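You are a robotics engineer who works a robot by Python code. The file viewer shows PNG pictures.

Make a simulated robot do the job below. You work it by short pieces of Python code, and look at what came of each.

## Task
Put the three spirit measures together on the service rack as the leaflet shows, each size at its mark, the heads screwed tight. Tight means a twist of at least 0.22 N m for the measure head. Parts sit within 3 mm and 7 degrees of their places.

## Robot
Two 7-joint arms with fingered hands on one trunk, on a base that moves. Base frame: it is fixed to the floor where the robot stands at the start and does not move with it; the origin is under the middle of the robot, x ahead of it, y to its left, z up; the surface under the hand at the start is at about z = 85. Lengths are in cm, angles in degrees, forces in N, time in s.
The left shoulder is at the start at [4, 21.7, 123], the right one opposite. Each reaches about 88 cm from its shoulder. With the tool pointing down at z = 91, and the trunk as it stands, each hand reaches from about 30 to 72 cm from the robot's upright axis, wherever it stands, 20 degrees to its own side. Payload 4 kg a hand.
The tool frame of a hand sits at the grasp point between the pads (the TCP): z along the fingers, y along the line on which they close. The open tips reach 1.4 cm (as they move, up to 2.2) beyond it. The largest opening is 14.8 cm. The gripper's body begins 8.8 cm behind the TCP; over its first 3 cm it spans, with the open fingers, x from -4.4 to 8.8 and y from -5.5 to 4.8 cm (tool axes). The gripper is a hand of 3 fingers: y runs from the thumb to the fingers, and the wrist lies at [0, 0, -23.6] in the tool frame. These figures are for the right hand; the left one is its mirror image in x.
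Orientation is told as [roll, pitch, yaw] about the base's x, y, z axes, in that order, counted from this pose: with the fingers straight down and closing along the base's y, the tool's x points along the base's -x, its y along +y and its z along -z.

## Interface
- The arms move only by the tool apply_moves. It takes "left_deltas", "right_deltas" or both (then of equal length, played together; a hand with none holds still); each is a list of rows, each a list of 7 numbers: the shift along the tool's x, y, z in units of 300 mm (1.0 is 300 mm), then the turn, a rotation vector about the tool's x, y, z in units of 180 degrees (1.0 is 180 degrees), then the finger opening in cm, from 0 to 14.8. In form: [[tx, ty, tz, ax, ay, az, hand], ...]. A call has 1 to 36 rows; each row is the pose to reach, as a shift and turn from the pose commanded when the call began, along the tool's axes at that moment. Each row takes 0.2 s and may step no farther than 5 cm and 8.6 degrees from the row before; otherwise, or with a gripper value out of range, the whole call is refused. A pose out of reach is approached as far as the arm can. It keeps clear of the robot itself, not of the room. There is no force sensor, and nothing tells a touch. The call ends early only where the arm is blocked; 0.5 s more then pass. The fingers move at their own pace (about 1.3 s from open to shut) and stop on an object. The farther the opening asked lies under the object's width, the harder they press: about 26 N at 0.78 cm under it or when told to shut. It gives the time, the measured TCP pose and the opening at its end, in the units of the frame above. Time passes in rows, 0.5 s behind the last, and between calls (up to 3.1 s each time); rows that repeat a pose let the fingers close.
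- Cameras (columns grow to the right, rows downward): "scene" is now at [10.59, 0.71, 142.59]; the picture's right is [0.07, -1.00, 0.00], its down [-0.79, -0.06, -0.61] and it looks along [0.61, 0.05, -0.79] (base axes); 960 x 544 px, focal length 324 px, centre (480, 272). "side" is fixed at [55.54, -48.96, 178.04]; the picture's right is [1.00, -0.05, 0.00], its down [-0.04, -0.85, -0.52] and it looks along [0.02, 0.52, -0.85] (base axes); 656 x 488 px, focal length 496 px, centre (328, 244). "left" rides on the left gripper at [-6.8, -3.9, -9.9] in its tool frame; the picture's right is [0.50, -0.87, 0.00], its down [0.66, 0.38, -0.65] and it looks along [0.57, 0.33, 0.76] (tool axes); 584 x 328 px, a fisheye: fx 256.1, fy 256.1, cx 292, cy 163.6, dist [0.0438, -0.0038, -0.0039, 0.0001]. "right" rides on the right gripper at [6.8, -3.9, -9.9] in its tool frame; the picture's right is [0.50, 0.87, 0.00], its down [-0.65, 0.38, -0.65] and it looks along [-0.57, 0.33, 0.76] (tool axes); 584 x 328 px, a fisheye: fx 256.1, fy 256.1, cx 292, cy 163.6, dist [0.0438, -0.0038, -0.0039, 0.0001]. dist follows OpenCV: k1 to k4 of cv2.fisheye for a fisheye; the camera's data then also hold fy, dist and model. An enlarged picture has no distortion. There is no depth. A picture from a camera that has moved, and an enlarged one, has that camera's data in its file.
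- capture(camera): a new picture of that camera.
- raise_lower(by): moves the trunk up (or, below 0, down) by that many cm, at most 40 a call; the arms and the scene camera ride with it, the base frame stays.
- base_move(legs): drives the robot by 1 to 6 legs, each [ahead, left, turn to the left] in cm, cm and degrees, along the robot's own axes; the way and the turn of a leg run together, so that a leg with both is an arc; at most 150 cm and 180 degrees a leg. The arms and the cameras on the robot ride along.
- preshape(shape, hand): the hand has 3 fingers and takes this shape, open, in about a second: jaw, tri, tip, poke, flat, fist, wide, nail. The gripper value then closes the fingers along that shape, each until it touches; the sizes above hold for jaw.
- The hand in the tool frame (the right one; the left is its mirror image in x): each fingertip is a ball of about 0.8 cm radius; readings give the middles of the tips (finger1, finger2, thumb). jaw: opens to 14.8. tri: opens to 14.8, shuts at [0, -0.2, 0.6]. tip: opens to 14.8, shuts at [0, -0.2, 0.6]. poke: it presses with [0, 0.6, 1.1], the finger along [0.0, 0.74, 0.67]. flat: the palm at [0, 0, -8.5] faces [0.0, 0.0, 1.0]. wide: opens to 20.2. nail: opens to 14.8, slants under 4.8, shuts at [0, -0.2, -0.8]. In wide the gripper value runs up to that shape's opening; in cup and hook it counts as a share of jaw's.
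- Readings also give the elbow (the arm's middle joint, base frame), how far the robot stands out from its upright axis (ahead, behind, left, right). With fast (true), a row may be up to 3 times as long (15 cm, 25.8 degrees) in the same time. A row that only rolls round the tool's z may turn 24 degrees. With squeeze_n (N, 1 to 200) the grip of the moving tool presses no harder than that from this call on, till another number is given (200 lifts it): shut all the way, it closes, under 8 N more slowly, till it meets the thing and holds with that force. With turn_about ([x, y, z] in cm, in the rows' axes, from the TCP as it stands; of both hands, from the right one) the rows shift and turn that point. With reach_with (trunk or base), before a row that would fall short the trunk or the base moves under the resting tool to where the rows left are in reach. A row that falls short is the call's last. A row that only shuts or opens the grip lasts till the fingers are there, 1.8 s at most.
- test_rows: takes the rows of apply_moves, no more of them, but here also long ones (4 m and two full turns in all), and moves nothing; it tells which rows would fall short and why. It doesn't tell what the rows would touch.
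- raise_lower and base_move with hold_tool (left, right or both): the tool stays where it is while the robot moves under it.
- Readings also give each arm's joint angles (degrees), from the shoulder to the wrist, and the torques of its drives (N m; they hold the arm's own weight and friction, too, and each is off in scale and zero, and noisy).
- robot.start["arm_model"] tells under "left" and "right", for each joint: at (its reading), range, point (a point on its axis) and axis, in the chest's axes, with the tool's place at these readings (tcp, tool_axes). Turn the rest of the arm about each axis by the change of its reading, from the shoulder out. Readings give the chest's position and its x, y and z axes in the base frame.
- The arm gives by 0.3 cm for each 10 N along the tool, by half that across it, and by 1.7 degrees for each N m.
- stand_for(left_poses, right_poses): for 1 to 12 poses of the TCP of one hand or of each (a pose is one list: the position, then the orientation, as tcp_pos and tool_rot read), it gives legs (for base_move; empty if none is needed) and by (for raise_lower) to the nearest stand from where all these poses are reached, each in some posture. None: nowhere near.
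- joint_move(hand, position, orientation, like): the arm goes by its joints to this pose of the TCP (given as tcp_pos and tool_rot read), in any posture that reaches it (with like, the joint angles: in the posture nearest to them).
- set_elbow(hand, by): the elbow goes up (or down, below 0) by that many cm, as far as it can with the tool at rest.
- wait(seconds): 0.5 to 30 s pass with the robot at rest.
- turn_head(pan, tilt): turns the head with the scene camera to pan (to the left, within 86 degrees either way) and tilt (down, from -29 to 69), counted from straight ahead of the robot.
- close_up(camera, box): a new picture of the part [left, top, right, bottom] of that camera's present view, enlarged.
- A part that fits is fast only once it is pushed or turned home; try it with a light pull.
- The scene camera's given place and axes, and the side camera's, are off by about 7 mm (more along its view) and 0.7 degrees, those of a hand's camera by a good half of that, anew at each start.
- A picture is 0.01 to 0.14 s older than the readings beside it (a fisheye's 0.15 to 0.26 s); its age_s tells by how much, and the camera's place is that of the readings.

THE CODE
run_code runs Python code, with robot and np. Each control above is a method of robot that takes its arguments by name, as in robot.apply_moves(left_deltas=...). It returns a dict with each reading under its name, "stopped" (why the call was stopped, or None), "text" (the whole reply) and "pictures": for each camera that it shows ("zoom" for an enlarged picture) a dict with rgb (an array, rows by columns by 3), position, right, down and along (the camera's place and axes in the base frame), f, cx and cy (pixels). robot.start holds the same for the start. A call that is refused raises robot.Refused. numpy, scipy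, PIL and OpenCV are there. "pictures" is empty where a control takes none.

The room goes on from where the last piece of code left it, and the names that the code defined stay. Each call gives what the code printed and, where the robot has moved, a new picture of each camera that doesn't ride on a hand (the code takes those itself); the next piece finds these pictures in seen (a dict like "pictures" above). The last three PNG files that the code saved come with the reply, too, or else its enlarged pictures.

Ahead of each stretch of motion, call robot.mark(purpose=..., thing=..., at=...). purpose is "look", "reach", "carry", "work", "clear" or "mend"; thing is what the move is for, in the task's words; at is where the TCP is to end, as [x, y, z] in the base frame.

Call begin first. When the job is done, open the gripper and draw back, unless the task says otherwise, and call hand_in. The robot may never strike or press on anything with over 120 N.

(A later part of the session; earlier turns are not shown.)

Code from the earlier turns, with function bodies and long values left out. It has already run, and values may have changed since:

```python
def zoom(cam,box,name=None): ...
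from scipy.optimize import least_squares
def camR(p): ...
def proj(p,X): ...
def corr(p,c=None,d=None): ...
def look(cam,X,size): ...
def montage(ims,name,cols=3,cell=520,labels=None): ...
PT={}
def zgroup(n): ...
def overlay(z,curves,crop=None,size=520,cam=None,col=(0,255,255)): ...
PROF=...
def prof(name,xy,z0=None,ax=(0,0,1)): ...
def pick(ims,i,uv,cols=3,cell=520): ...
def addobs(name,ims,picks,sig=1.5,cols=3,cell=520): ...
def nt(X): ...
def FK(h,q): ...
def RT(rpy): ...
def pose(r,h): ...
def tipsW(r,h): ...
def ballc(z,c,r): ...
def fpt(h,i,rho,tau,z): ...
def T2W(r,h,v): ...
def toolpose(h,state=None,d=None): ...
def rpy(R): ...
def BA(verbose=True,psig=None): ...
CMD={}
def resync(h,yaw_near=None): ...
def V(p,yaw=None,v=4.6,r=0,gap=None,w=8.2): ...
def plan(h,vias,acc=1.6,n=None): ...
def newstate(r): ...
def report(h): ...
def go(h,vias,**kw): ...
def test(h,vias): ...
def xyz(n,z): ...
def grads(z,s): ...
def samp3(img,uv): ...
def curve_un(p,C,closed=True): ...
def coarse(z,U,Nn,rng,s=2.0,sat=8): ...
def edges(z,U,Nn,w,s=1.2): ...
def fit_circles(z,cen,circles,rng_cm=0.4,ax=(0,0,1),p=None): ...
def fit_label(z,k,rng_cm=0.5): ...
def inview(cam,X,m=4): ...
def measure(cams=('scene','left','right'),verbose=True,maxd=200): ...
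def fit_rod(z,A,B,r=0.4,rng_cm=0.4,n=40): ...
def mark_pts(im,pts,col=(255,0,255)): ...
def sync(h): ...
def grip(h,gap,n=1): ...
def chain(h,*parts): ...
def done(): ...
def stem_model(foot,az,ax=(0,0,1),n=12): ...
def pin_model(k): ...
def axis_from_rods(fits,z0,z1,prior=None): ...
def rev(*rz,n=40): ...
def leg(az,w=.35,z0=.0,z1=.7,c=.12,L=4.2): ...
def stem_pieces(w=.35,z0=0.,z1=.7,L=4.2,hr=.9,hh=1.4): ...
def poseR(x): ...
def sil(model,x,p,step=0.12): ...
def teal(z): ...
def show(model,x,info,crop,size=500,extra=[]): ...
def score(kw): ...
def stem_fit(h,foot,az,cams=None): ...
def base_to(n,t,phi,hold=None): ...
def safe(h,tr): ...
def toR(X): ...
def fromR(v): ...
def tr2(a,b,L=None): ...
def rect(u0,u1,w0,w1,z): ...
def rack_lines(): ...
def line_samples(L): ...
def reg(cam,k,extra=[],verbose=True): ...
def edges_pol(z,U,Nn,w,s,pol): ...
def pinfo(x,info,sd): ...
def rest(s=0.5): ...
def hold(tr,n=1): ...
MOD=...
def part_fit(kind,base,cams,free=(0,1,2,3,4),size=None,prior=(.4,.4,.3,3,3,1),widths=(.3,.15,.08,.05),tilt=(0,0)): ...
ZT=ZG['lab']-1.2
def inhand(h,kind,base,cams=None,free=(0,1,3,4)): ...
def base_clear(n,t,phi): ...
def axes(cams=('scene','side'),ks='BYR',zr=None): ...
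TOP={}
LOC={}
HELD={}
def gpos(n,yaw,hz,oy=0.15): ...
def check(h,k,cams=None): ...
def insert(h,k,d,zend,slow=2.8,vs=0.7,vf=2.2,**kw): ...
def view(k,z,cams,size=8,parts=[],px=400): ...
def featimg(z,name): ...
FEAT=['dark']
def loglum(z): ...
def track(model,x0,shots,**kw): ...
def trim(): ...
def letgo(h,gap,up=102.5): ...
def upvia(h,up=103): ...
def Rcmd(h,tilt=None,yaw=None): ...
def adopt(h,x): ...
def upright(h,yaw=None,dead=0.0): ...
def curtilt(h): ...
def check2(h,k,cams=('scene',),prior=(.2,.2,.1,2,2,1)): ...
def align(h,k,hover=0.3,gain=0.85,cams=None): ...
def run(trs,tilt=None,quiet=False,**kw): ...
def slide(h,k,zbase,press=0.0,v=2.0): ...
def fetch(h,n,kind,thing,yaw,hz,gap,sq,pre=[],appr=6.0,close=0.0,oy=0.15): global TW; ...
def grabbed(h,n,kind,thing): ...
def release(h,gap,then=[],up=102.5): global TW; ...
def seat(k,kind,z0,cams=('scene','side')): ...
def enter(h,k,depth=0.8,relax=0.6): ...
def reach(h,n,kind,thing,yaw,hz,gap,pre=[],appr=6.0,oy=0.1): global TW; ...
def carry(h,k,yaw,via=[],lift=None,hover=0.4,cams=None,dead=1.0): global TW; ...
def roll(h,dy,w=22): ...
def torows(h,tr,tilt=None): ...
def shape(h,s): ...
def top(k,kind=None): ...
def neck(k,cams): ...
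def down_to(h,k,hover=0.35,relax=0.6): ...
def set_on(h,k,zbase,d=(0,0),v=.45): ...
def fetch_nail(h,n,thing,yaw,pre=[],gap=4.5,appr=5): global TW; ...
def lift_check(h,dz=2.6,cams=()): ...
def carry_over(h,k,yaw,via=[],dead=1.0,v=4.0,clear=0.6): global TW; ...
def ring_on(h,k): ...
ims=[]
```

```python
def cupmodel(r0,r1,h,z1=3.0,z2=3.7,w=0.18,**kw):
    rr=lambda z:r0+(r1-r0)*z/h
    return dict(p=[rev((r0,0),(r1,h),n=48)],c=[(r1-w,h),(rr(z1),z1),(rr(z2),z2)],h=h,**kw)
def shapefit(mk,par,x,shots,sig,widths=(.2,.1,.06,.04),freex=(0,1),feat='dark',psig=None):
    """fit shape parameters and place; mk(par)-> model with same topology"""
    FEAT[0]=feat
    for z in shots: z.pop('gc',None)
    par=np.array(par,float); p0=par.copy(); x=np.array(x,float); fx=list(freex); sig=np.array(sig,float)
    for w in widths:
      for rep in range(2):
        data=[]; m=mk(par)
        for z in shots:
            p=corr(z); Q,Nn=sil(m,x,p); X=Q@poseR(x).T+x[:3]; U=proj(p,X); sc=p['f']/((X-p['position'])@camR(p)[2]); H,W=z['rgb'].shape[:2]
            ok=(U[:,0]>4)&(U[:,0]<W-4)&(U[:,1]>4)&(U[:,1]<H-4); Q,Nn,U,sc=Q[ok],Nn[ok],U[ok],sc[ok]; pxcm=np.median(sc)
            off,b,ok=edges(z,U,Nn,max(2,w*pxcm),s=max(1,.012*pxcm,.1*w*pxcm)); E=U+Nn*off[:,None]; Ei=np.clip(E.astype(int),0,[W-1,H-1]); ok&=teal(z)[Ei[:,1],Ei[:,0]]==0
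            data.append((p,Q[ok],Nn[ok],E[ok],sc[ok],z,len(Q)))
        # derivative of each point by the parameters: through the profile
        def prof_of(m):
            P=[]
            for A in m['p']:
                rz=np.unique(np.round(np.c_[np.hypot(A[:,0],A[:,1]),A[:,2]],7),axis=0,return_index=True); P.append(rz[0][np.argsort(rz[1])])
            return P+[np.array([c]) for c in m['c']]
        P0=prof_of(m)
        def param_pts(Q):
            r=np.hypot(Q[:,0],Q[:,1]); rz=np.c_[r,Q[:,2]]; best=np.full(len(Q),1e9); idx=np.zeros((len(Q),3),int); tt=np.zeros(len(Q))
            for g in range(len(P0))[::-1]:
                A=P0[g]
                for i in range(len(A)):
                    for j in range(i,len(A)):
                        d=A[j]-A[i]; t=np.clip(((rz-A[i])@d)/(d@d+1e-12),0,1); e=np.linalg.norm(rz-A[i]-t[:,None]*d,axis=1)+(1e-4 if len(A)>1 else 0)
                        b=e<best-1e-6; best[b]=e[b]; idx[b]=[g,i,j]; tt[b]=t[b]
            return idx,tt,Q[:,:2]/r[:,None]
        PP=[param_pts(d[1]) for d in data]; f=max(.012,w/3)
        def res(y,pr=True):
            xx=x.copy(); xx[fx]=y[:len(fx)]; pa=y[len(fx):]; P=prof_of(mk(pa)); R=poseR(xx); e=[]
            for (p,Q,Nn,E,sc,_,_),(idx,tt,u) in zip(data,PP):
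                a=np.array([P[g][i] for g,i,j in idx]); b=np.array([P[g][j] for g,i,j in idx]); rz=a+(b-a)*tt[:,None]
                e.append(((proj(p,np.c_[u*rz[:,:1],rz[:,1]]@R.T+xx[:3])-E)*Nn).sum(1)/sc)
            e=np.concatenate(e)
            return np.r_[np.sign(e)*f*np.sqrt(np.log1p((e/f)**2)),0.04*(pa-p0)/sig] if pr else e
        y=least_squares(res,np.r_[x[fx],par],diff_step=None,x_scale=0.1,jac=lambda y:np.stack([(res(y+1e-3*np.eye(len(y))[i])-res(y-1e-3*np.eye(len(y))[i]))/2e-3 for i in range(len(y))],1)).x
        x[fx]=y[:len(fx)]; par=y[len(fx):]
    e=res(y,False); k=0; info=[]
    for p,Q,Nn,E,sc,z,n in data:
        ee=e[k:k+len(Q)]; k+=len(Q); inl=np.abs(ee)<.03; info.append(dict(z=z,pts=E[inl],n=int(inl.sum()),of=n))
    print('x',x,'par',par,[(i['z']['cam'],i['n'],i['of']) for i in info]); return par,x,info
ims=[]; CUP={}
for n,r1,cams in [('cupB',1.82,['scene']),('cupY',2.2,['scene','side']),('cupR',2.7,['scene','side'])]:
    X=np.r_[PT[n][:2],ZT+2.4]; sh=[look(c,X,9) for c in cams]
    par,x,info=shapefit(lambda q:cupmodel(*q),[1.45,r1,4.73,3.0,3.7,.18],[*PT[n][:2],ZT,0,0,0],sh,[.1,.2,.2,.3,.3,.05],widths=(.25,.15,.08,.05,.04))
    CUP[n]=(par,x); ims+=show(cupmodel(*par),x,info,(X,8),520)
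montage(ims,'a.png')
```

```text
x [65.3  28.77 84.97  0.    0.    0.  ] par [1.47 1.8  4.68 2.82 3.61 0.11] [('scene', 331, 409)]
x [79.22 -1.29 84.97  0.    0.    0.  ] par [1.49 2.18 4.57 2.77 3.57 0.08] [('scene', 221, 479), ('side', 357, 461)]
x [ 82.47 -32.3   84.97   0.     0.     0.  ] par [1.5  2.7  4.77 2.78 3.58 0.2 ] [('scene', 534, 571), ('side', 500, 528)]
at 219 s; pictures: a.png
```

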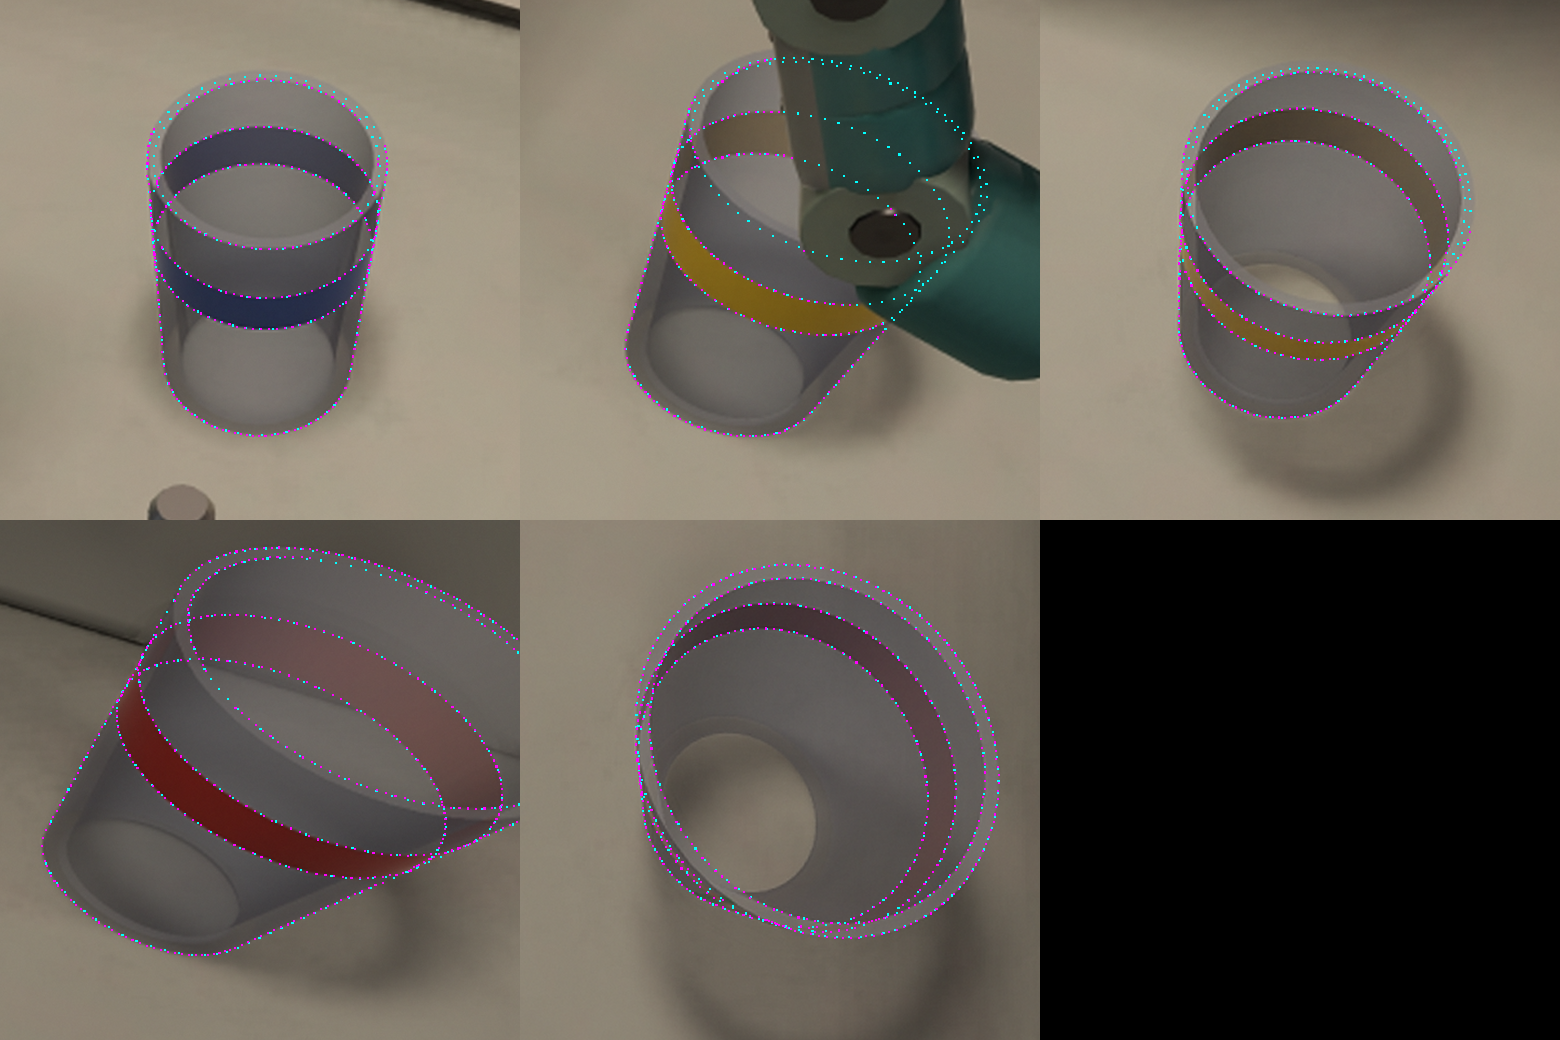

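```python
def cupM(r1,r0=1.485,h=4.78):
    m=cupmodel(r0,r1,h,2.8,3.6,0.2); m['c']=m['c']+[(r1,h)]; return m
for n,r1 in [('cupB',1.8),('cupY',2.2),('cupR',2.7)]:
    MOD[n]=cupM(r1); X=np.r_[CUP[n][1][:2],ZT]
    x,info=part_fit(n,X,['scene'] if n=='cupB' else ['scene','side'],free=(0,1),widths=(.1,.06,.04)); LOC[n]=x[:2].copy()
print(LOC)
release('left',4.5,then=[V(np.r_[LOC['cupB'],100.0],-10,v=4)],up=102)
ims=seat('B','ring',5.23,('scene','side'))
robot.mark(purpose='reach',thing='25 ml cup',at=[*LOC['cupB'],ZT+4.0])
shape('left','jaw'); report('left')
x,info=part_fit('cupB',np.r_[LOC['cupB'],ZT],['scene','left'],free=(0,1),widths=(.15,.08,.05)); ims+=show(MOD['cupB'],x,info,(x[:3]+[0,0,2.4],8),400)
montage(ims,'a.png',cols=4,cell=400)
```

```text
fit [65.32 28.77 84.97  0.    0.    0.  ] sd [0. 0.] scene 490/500
fit [79.21 -1.29 84.97  0.    0.    0.  ] sd [0. 0.] scene 319/590 side 564/572
fit [ 82.47 -32.3   84.97   0.     0.     0.  ] sd [0. 0.] scene 680/712 side 644/669
{'springF': array([ 34.26, -15.32]), 'springL': array([43.6 , 45.17]), 'valveF': array([37.5 , -9.85]), 'valveL': array([69.28, 48.16]), 'valveB': array([ 72.09, -28.33]), 'ringR': array([ 34.43, -25.92]), 'ringM': array([59.56, -2.33]), 'ringL': array([66.14, 36.3 ]), 'ringD': array([47.61, 21.72]), 'cupB': array([65.32, 28.77]), 'cupY': array([79.21, -1.29]), 'cupR': array([ 82.47, -32.3 ])}
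fit [54.07 37.22 91.35  0.92 -1.15  0.  ] sd [0.01 0.01 0.02 0.59 0.6 ] scene 127/154 side 124/154
SEAT B ring z 5.22 xy off [ 0.09 -0.03] tilt [ 0.92 -1.15]
jaw 14.14 [[-7.04, 3.98, 0.6], [6.97, 3.93, 0.63], [0.0, -8.01, 0.6]]
left cmd [ 65.32  28.77 100.  ] -10.0 | cam-cmd [ 0.14 -0.12 -0.08] [-0.01 -0.26  0.01] | read-cmd [ 0.08 -0.28  0.  ] | gap 14.14
   q [94.8, 5.9, -96.0, 64.5, -116.7, 104.9, -87.5] elbow [42.92, 46.41, 125.16] tips [[-7.04, 3.98, 0.6], [6.97, 3.93, 0.63], [0.0, -8.01, 0.6]] tq [21.06, -0.01, 5.12, 0.48, 0.12, -0.26, 0.0] chest [9.17, 15.52, 122.27] t 223.0
fit [65.31 28.77 84.97  0.    0.    0.  ] sd [0. 0.] scene 478/500 left 148/482
at 223 s; pictures: scene, side, a.png
```

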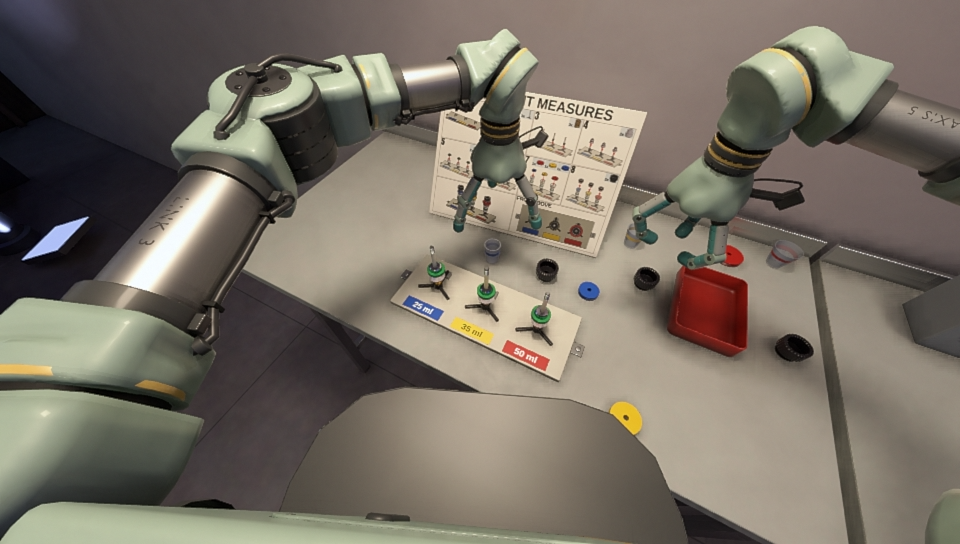

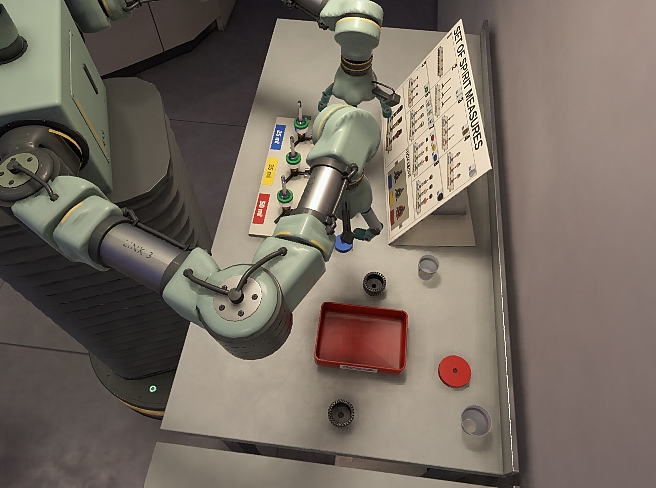

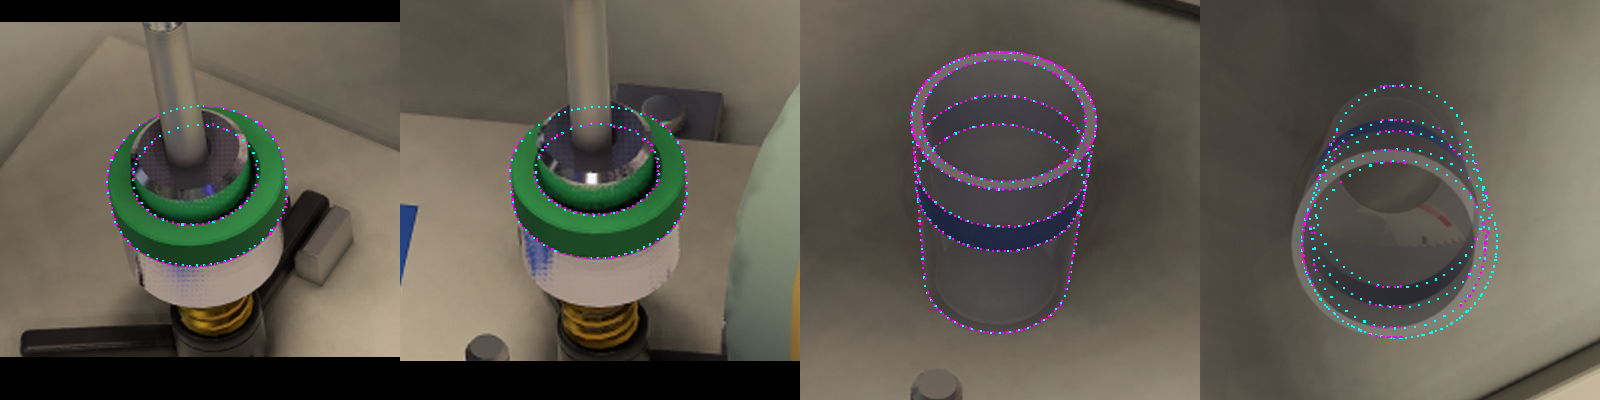

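```python
reach('left','cupB','cupB','25 ml cup',-10,4.0,5.4,appr=4.0,oy=0.1)
def around(h,n,kind,cams=()):
    p,R=toolpose(h); x,info=part_fit(kind,np.r_[LOC[n],ZT],[h],free=(0,1),widths=(.35,.2,.1,.06)); print('in tool',R.T@(x[:3]-p))
    return show(MOD[kind],x,info,(x[:3]+[0,0,MOD[kind]['h']/2],10),520)
ims=around('left','cupB','cupB'); ims+=[overlay(look('scene',np.r_[LOC['cupB'],ZT+3],14),[],crop=(np.r_[LOC['cupB'],ZT+3],13))]
montage(ims,'a.png',cols=2)
```

```text
left cmd [65.3  28.68 88.97] -10.0 | cam-cmd [-0.07  0.06  0.14] [ 0.02 -0.18  0.04] | read-cmd [-0.17 -0.04  0.18] | gap 5.32
   q [84.2, 5.2, -98.3, 62.3, -120.0, 94.8, -83.6] elbow [43.37, 45.96, 118.31] tips [[-2.93, 1.69, 0.64], [2.84, 1.76, 0.53], [0.02, -3.46, 0.58]] tq [21.92, -0.69, 5.07, 1.64, 0.07, -0.23, -0.04] chest [9.17, 15.52, 122.27] t 225.5
fit [65.41 28.88 84.97  0.    0.    0.  ] sd [0. 0.] left 429/503
in tool [-0.14  0.17  4.14]
at 225 s; pictures: scene, side, a.png
```

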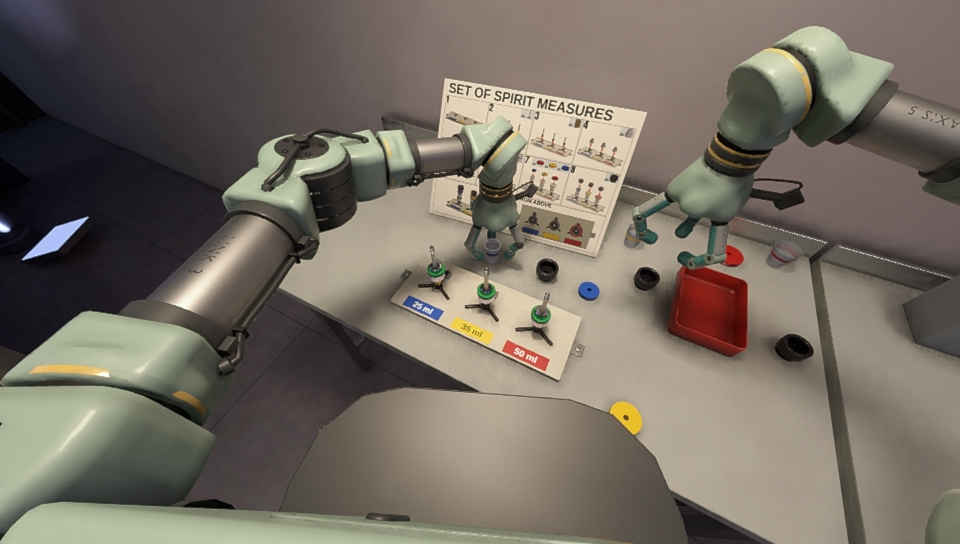

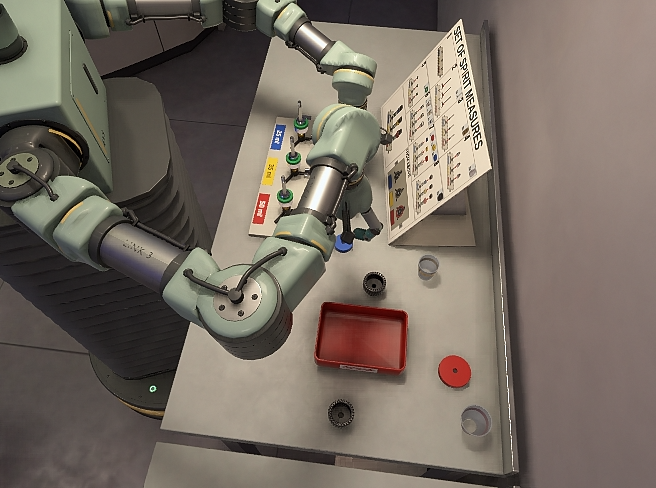

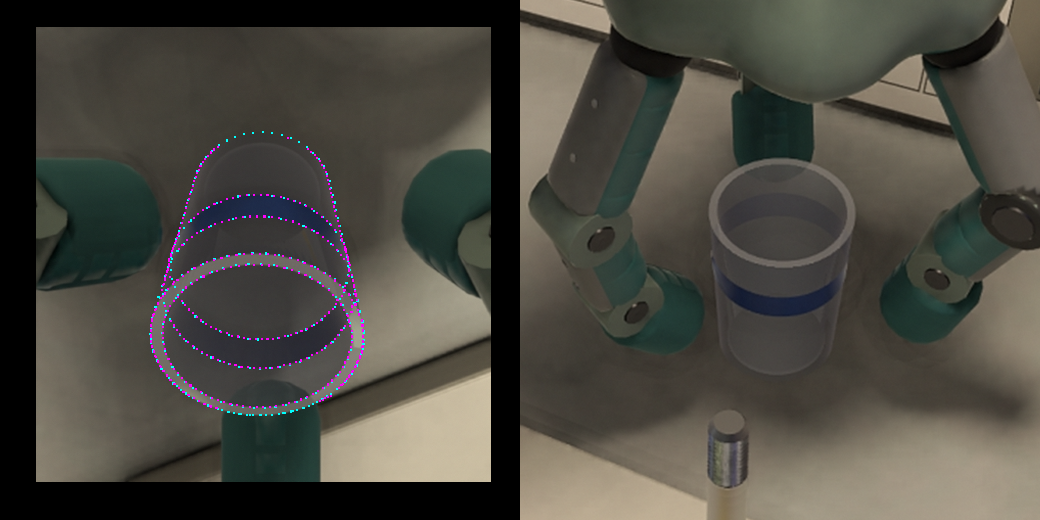

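```python
r=run({'left':chain('left',0.0)},squeeze_n=10)
ims=grabbed('left','cupB','cupB','25 ml cup'); X=np.r_[LOC['cupB'],ZT+3]
ims+=[overlay(look('scene',X,14),[],crop=(X,13))]
montage(ims,'a.png',cols=2)
```

```text
left cmd [65.3  28.68 88.97] -10.0 | cam-cmd [0.07 0.16 0.16] [ 0.07 -0.24 -0.04] | read-cmd [-0.07 -0.04  0.1 ] | gap 3.08
   q [84.2, 5.1, -98.3, 62.0, -119.9, 94.8, -83.7] elbow [42.99, 46.04, 118.48] tips [[-2.03, 1.15, 0.44], [1.95, 1.13, 0.51], [0.05, -2.1, 0.45]] tq [20.91, -1.41, 4.44, 1.41, 0.11, -0.23, 0.13] chest [9.19, 15.52, 122.27] t 227.0
fit [65.43 29.01 85.    0.46 -0.09  0.  ] sd [0.01 0.01 0.17 0.16] left 367/503
in hand [-0.01  0.17  4.13] tilt [ 0.46 -0.09]
at 227 s; pictures: scene, side, a.png
```

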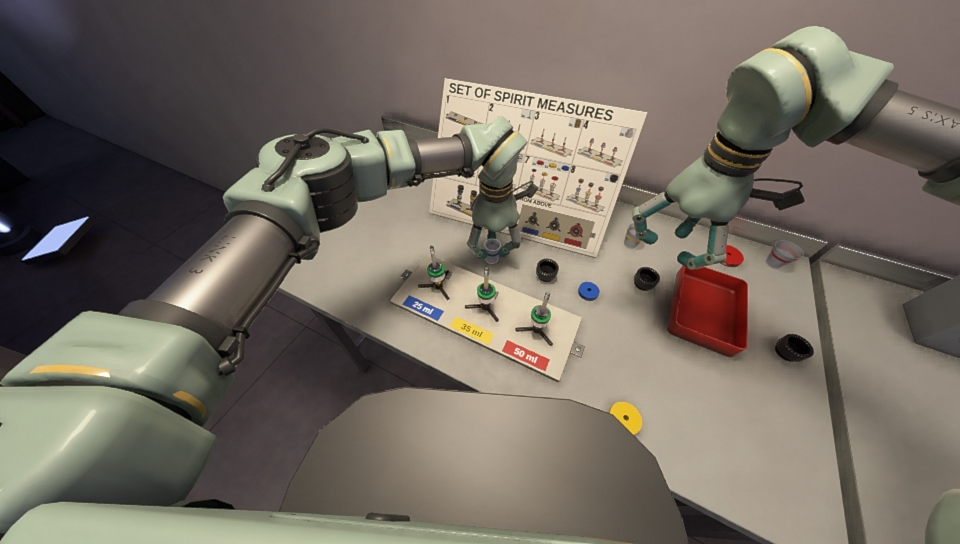

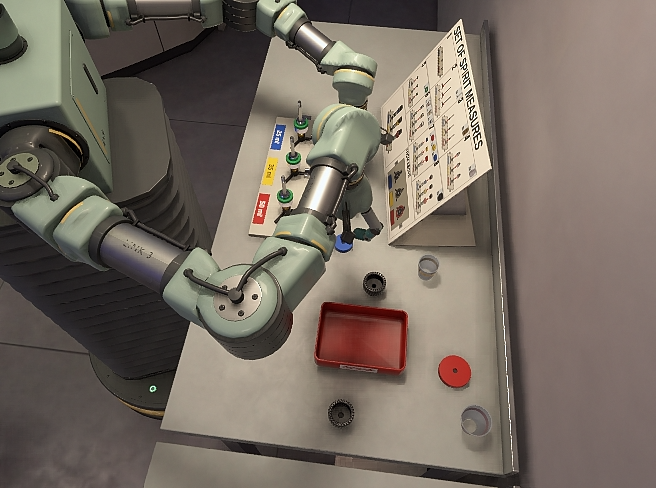

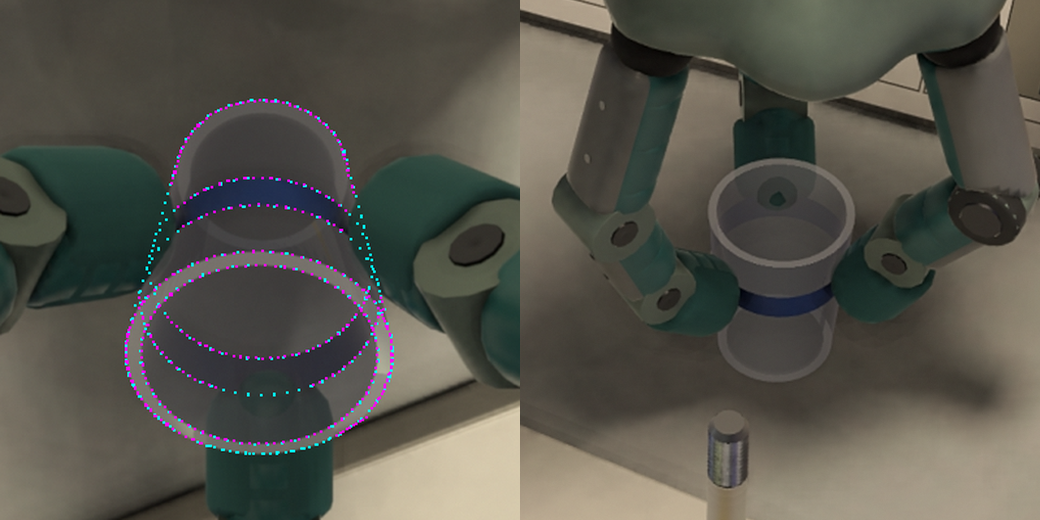

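```python
p0=CMD['left']['p']
ims=carry_over('left','B',0,via=[V(np.r_[p0[:2],104.5],-6,r=6,v=3.5)],dead=1.5)
H=HELD['left']
if np.hypot(*(TOP['B']-H['x'][:3])[:2])<0.45: ims+=down_to('left','B')
montage(ims,'a.png',cols=4,cell=400)
```

```text
left cmd [ 54.    37.1  103.27] 0.0 | cam-cmd [-0.34  0.06 -0.17] [-0.09 -0.04 -0.19] | read-cmd [-0.31  0.03 -0.08] | gap 3.08
   q [96.8, 29.2, -91.6, 102.0, -119.6, 109.8, -65.6] elbow [36.65, 59.85, 126.45] tips [[-2.03, 1.15, 0.44], [2.0, 1.18, 0.56], [0.05, -2.1, 0.45]] tq [18.5, -0.74, 5.84, 0.83, -0.03, -0.23, 0.01] chest [9.02, 15.58, 122.73] t 230.1
reg left [ 0.02  0.21 -0.  ] [ 0.03  0.03 -0.12] ['36/56', '64/72', '69/72', '72/72']
fit [53.65 37.23 99.08 -0.4   0.2   0.  ] sd [0.01 0.01 0.15 0.15] left 360/503
fit [53.67 37.18 99.1  -0.23  0.29  0.  ] sd [0.01 0.01 0.01 0.15 0.13] scene 358/503 left 210/504
off [ 0.34  0.12 -6.14] hand only [ 0.36  0.07 -6.12] predicted [ 0.33  0.09 -6.12] tilt [-0.23  0.29]
shift in hand [ 0.01 -0.03 -0.02]
reg left [-0.01  0.09  0.02] [ 0.07 -0.03 -0.08] ['49/56', '43/56', '28/72', '60/72', '66/72']
fit [54.03 37.21 93.38 -0.36  0.04  0.  ] sd [0.01 0.01 0.2  0.18] left 329/503
fit [53.98 37.2  93.34 -0.39  0.24  0.  ] sd [0.01 0.01 0.01 0.14 0.14] scene 342/501 left 297/503
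off [ 0.03  0.09 -0.37] hand only [-0.02  0.08 -0.42] predicted [-0.02  0.12 -0.42] tilt [-0.39  0.24]
at 232 s; pictures: scene, side, a.png
```

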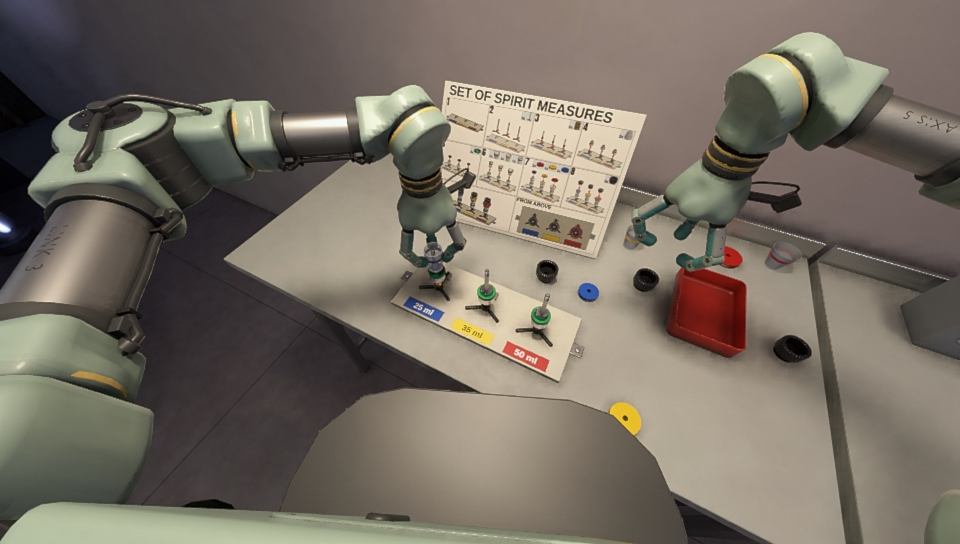

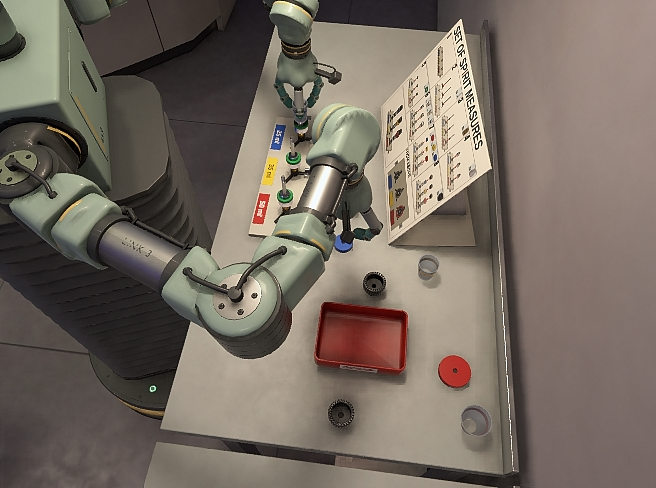

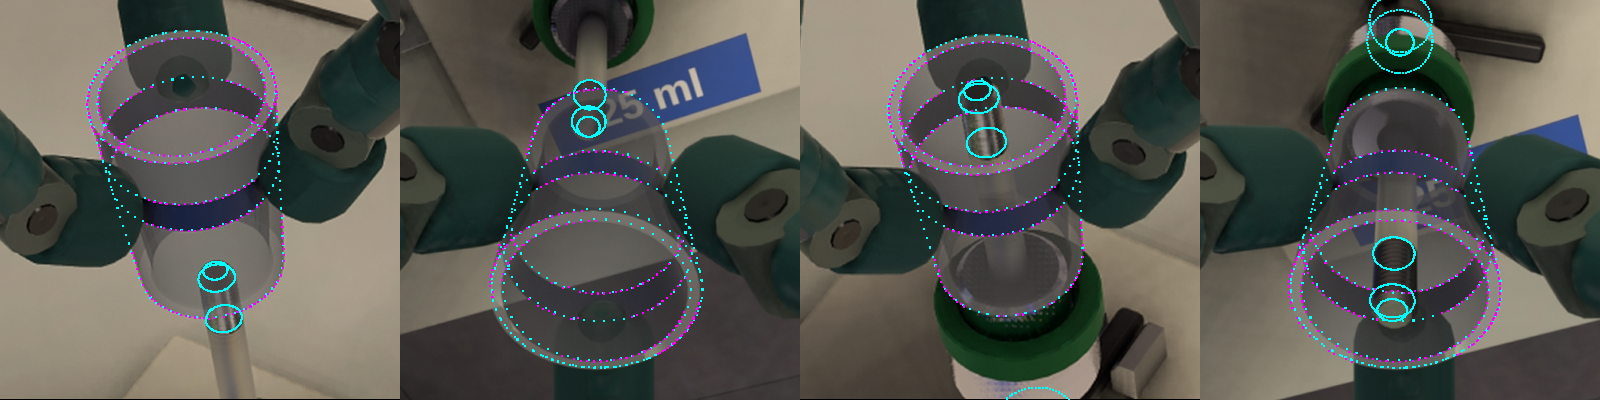

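```python
H=HELD['left']; off=top('B')-(H['x'][:3]+H['x1'][:3])/2
ims=set_on('left','B',5.85,off[:2]*0.7,v=.4)
ims+=seat('B','ring',5.23,('scene','left'))
montage(ims,'a.png',cols=4,cell=400)
```

```text
left cmd [54.02 37.1  96.11] 0.0 | cam-cmd [0.04 0.11 0.07] [-0.03 -0.14 -0.11] | read-cmd [-0.05  0.02  0.11] | gap 3.12
   q [89.4, 29.0, -94.2, 101.3, -124.0, 103.3, -62.7] elbow [36.87, 59.41, 122.32] tips [[-2.03, 1.15, 0.44], [2.0, 1.18, 0.56], [0.05, -2.1, 0.45]] tq [16.47, -1.34, 4.65, 1.21, 0.0, -0.38, 0.01] chest [9.05, 15.56, 122.66] t 232.9
reg left [-0.    0.05  0.  ] [ 0.06 -0.01 -0.07] ['49/56', '44/56', '19/72', '61/72', '64/72']
fit [54.06 37.35 92.12 -0.11  0.16  0.  ] sd [0.02 0.02 0.22 0.21] left 322/503
fit [54.05 37.33 92.11 -0.21  0.27  0.  ] sd [0.01 0.01 0.01 0.16 0.15] scene 321/501 left 318/504
off [-0.04 -0.04  0.85] hand only [-0.05 -0.06  0.84] predicted [-0.07  0.04  0.84] tilt [-0.21  0.27]
base over rack 5.981505710232298 5.990756669439108 hand short by 0.11669261826236266
fit [54.09 37.24 91.3   0.22 -0.04  0.  ] sd [0.02 0.01 0.02 1.04 0.93] scene 88/154 left 92/159
SEAT B ring z 5.17 xy off [ 0.1  -0.01] tilt [ 0.22 -0.04]
at 233 s; pictures: scene, side, a.png
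```

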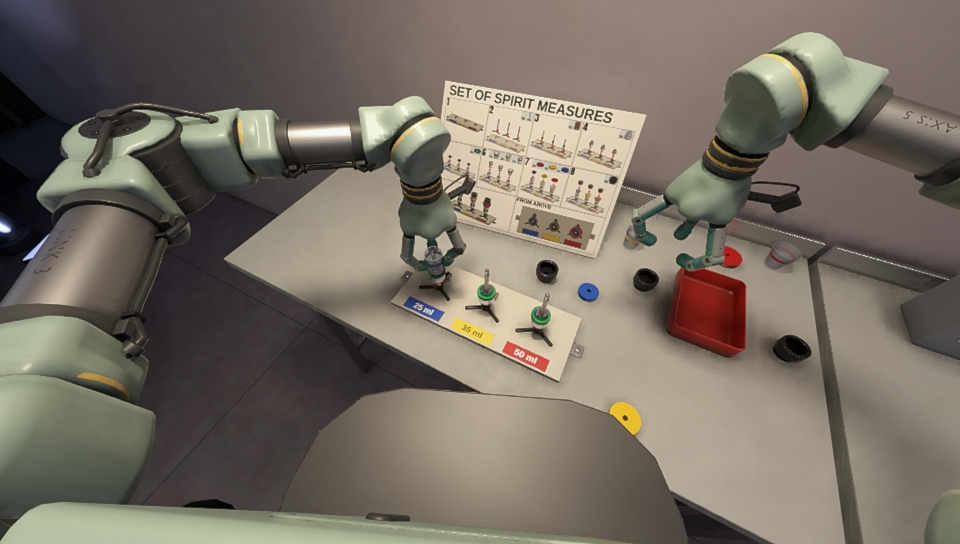

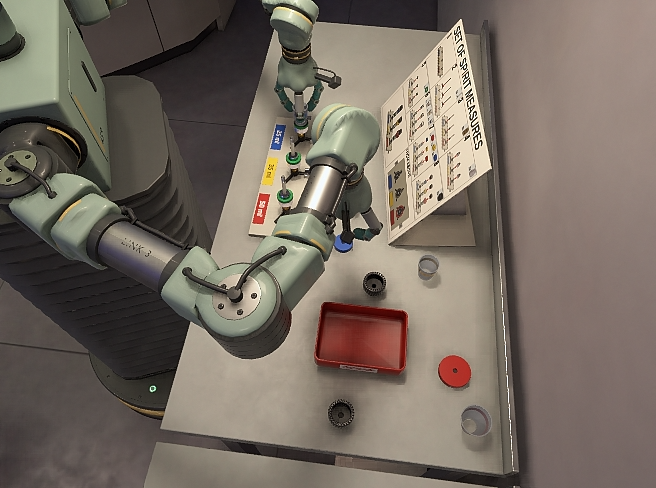

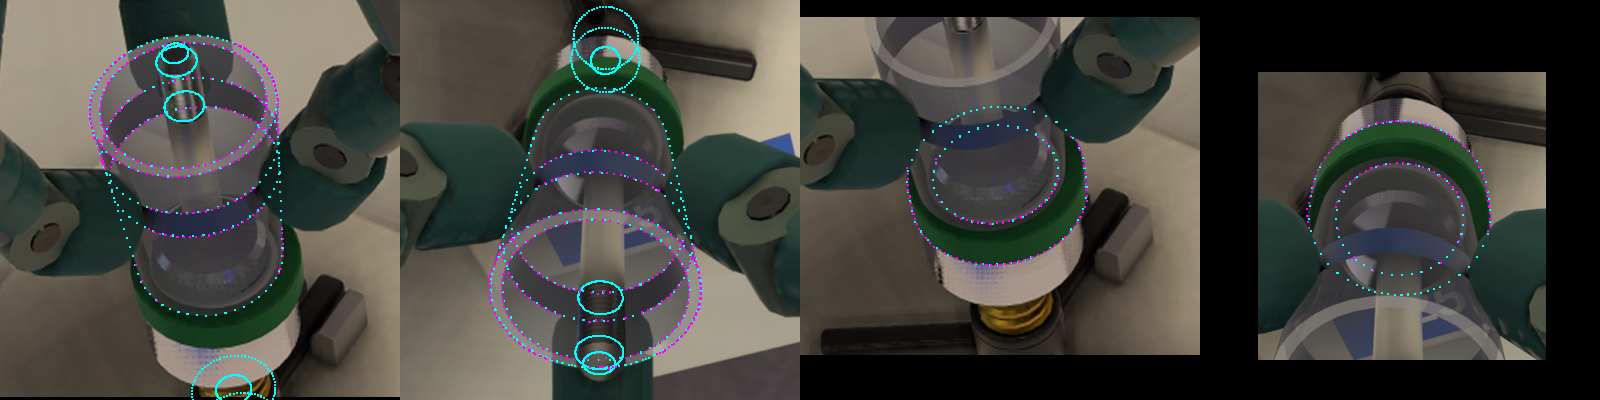

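```python
release('left',5.2,then=[V([43,44,109],0,v=4.4)],up=103)
ims=seat('B','cupB',5.93,('scene','side'))
montage(ims,'a.png',cols=2,cell=400)
```

```text
fit [54.05 37.31 92.11 -0.11  0.01  0.  ] sd [0.01 0.01 0.01 0.14 0.13] scene 462/501 side 444/503
SEAT B cupB z 5.97 xy off [0.06 0.06] tilt [-0.11  0.01]
at 236 s; pictures: scene, side, a.png
```

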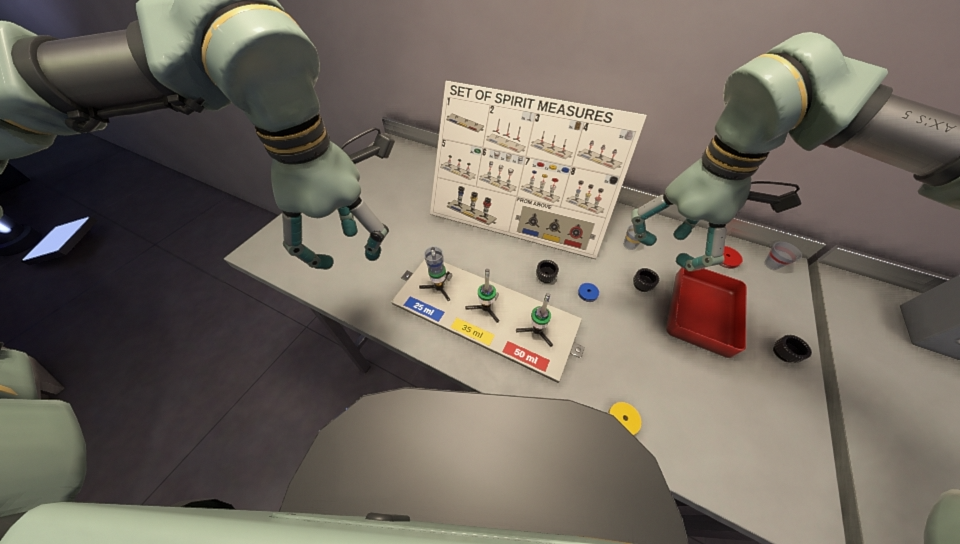

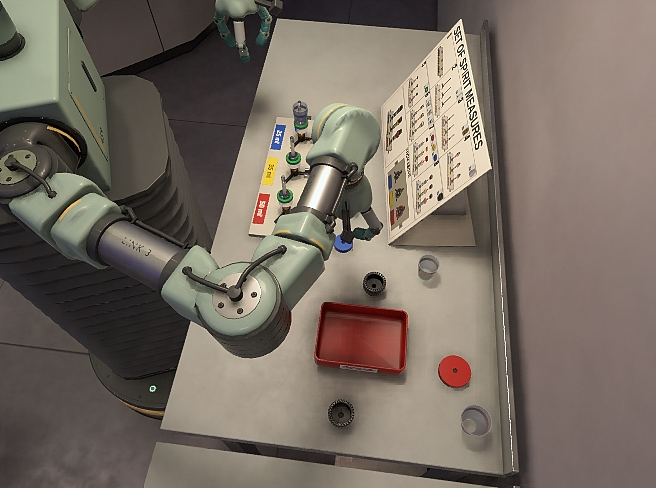

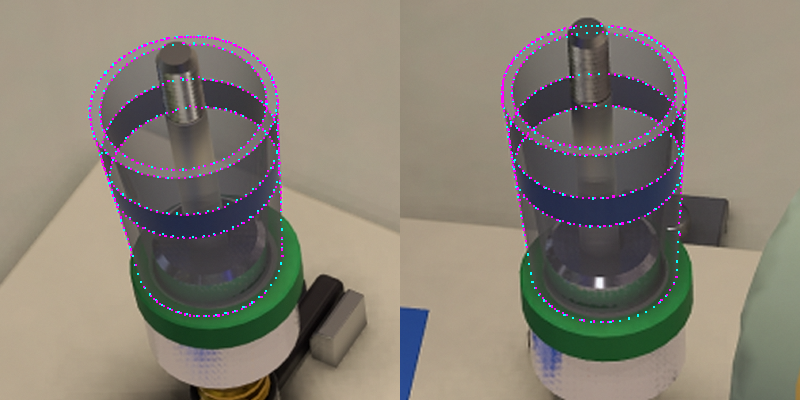

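```python
print(base_clear(7.2,1.7,70))
ims=[]; SH0={}
for n,cams,zc in [('discB',['scene'],.5),('discY',['scene'],.5),('discR',['scene','side'],.5),('headL',['scene'],1.6),('headM',['scene','side'],1.6),('headR',['scene','side'],1.6)]:
    X=np.r_[PT[n][:2],ZT+zc]; SH0[n]=[]
    for c in cams:
        z=look(c,X,8); SH0[n].append(z); ims.append(overlay(z,[],crop=(X,7.5),size=520))
montage(ims,'a.png')
```

```text
[3.07 0.14]
at 236 s; pictures: a.png
```

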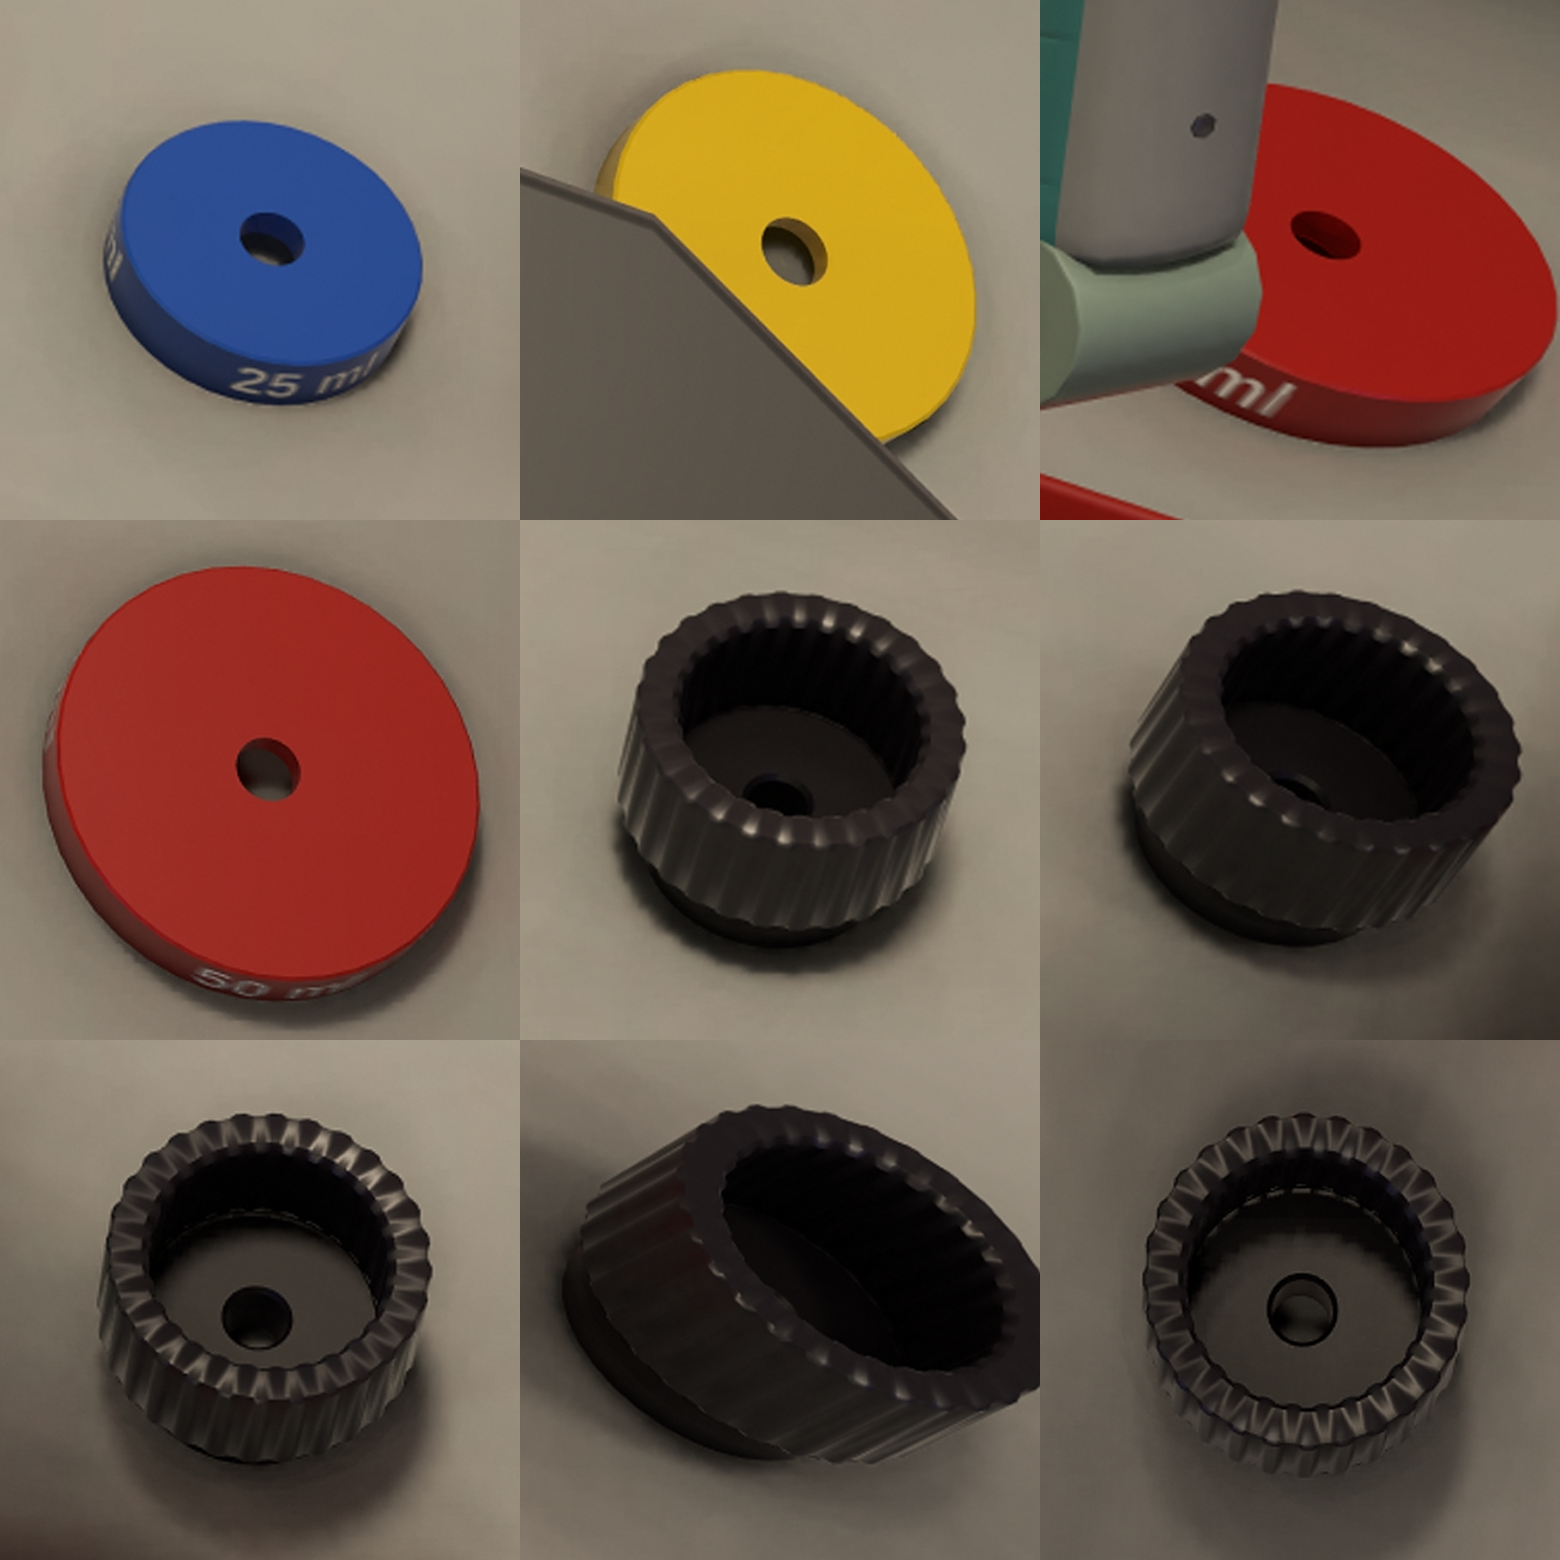

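```python
z1=zoom('scene',[520,150,605,215]); z2=zoom('scene',[430,175,525,235]); z3=zoom('scene',[510,195,605,255]); z4=zoom('scene',[560,155,620,215])
montage([z1,z2,z3,z4],'a.png',cols=2,cell=800)
```

```text
at 236 s; pictures: a.png
```

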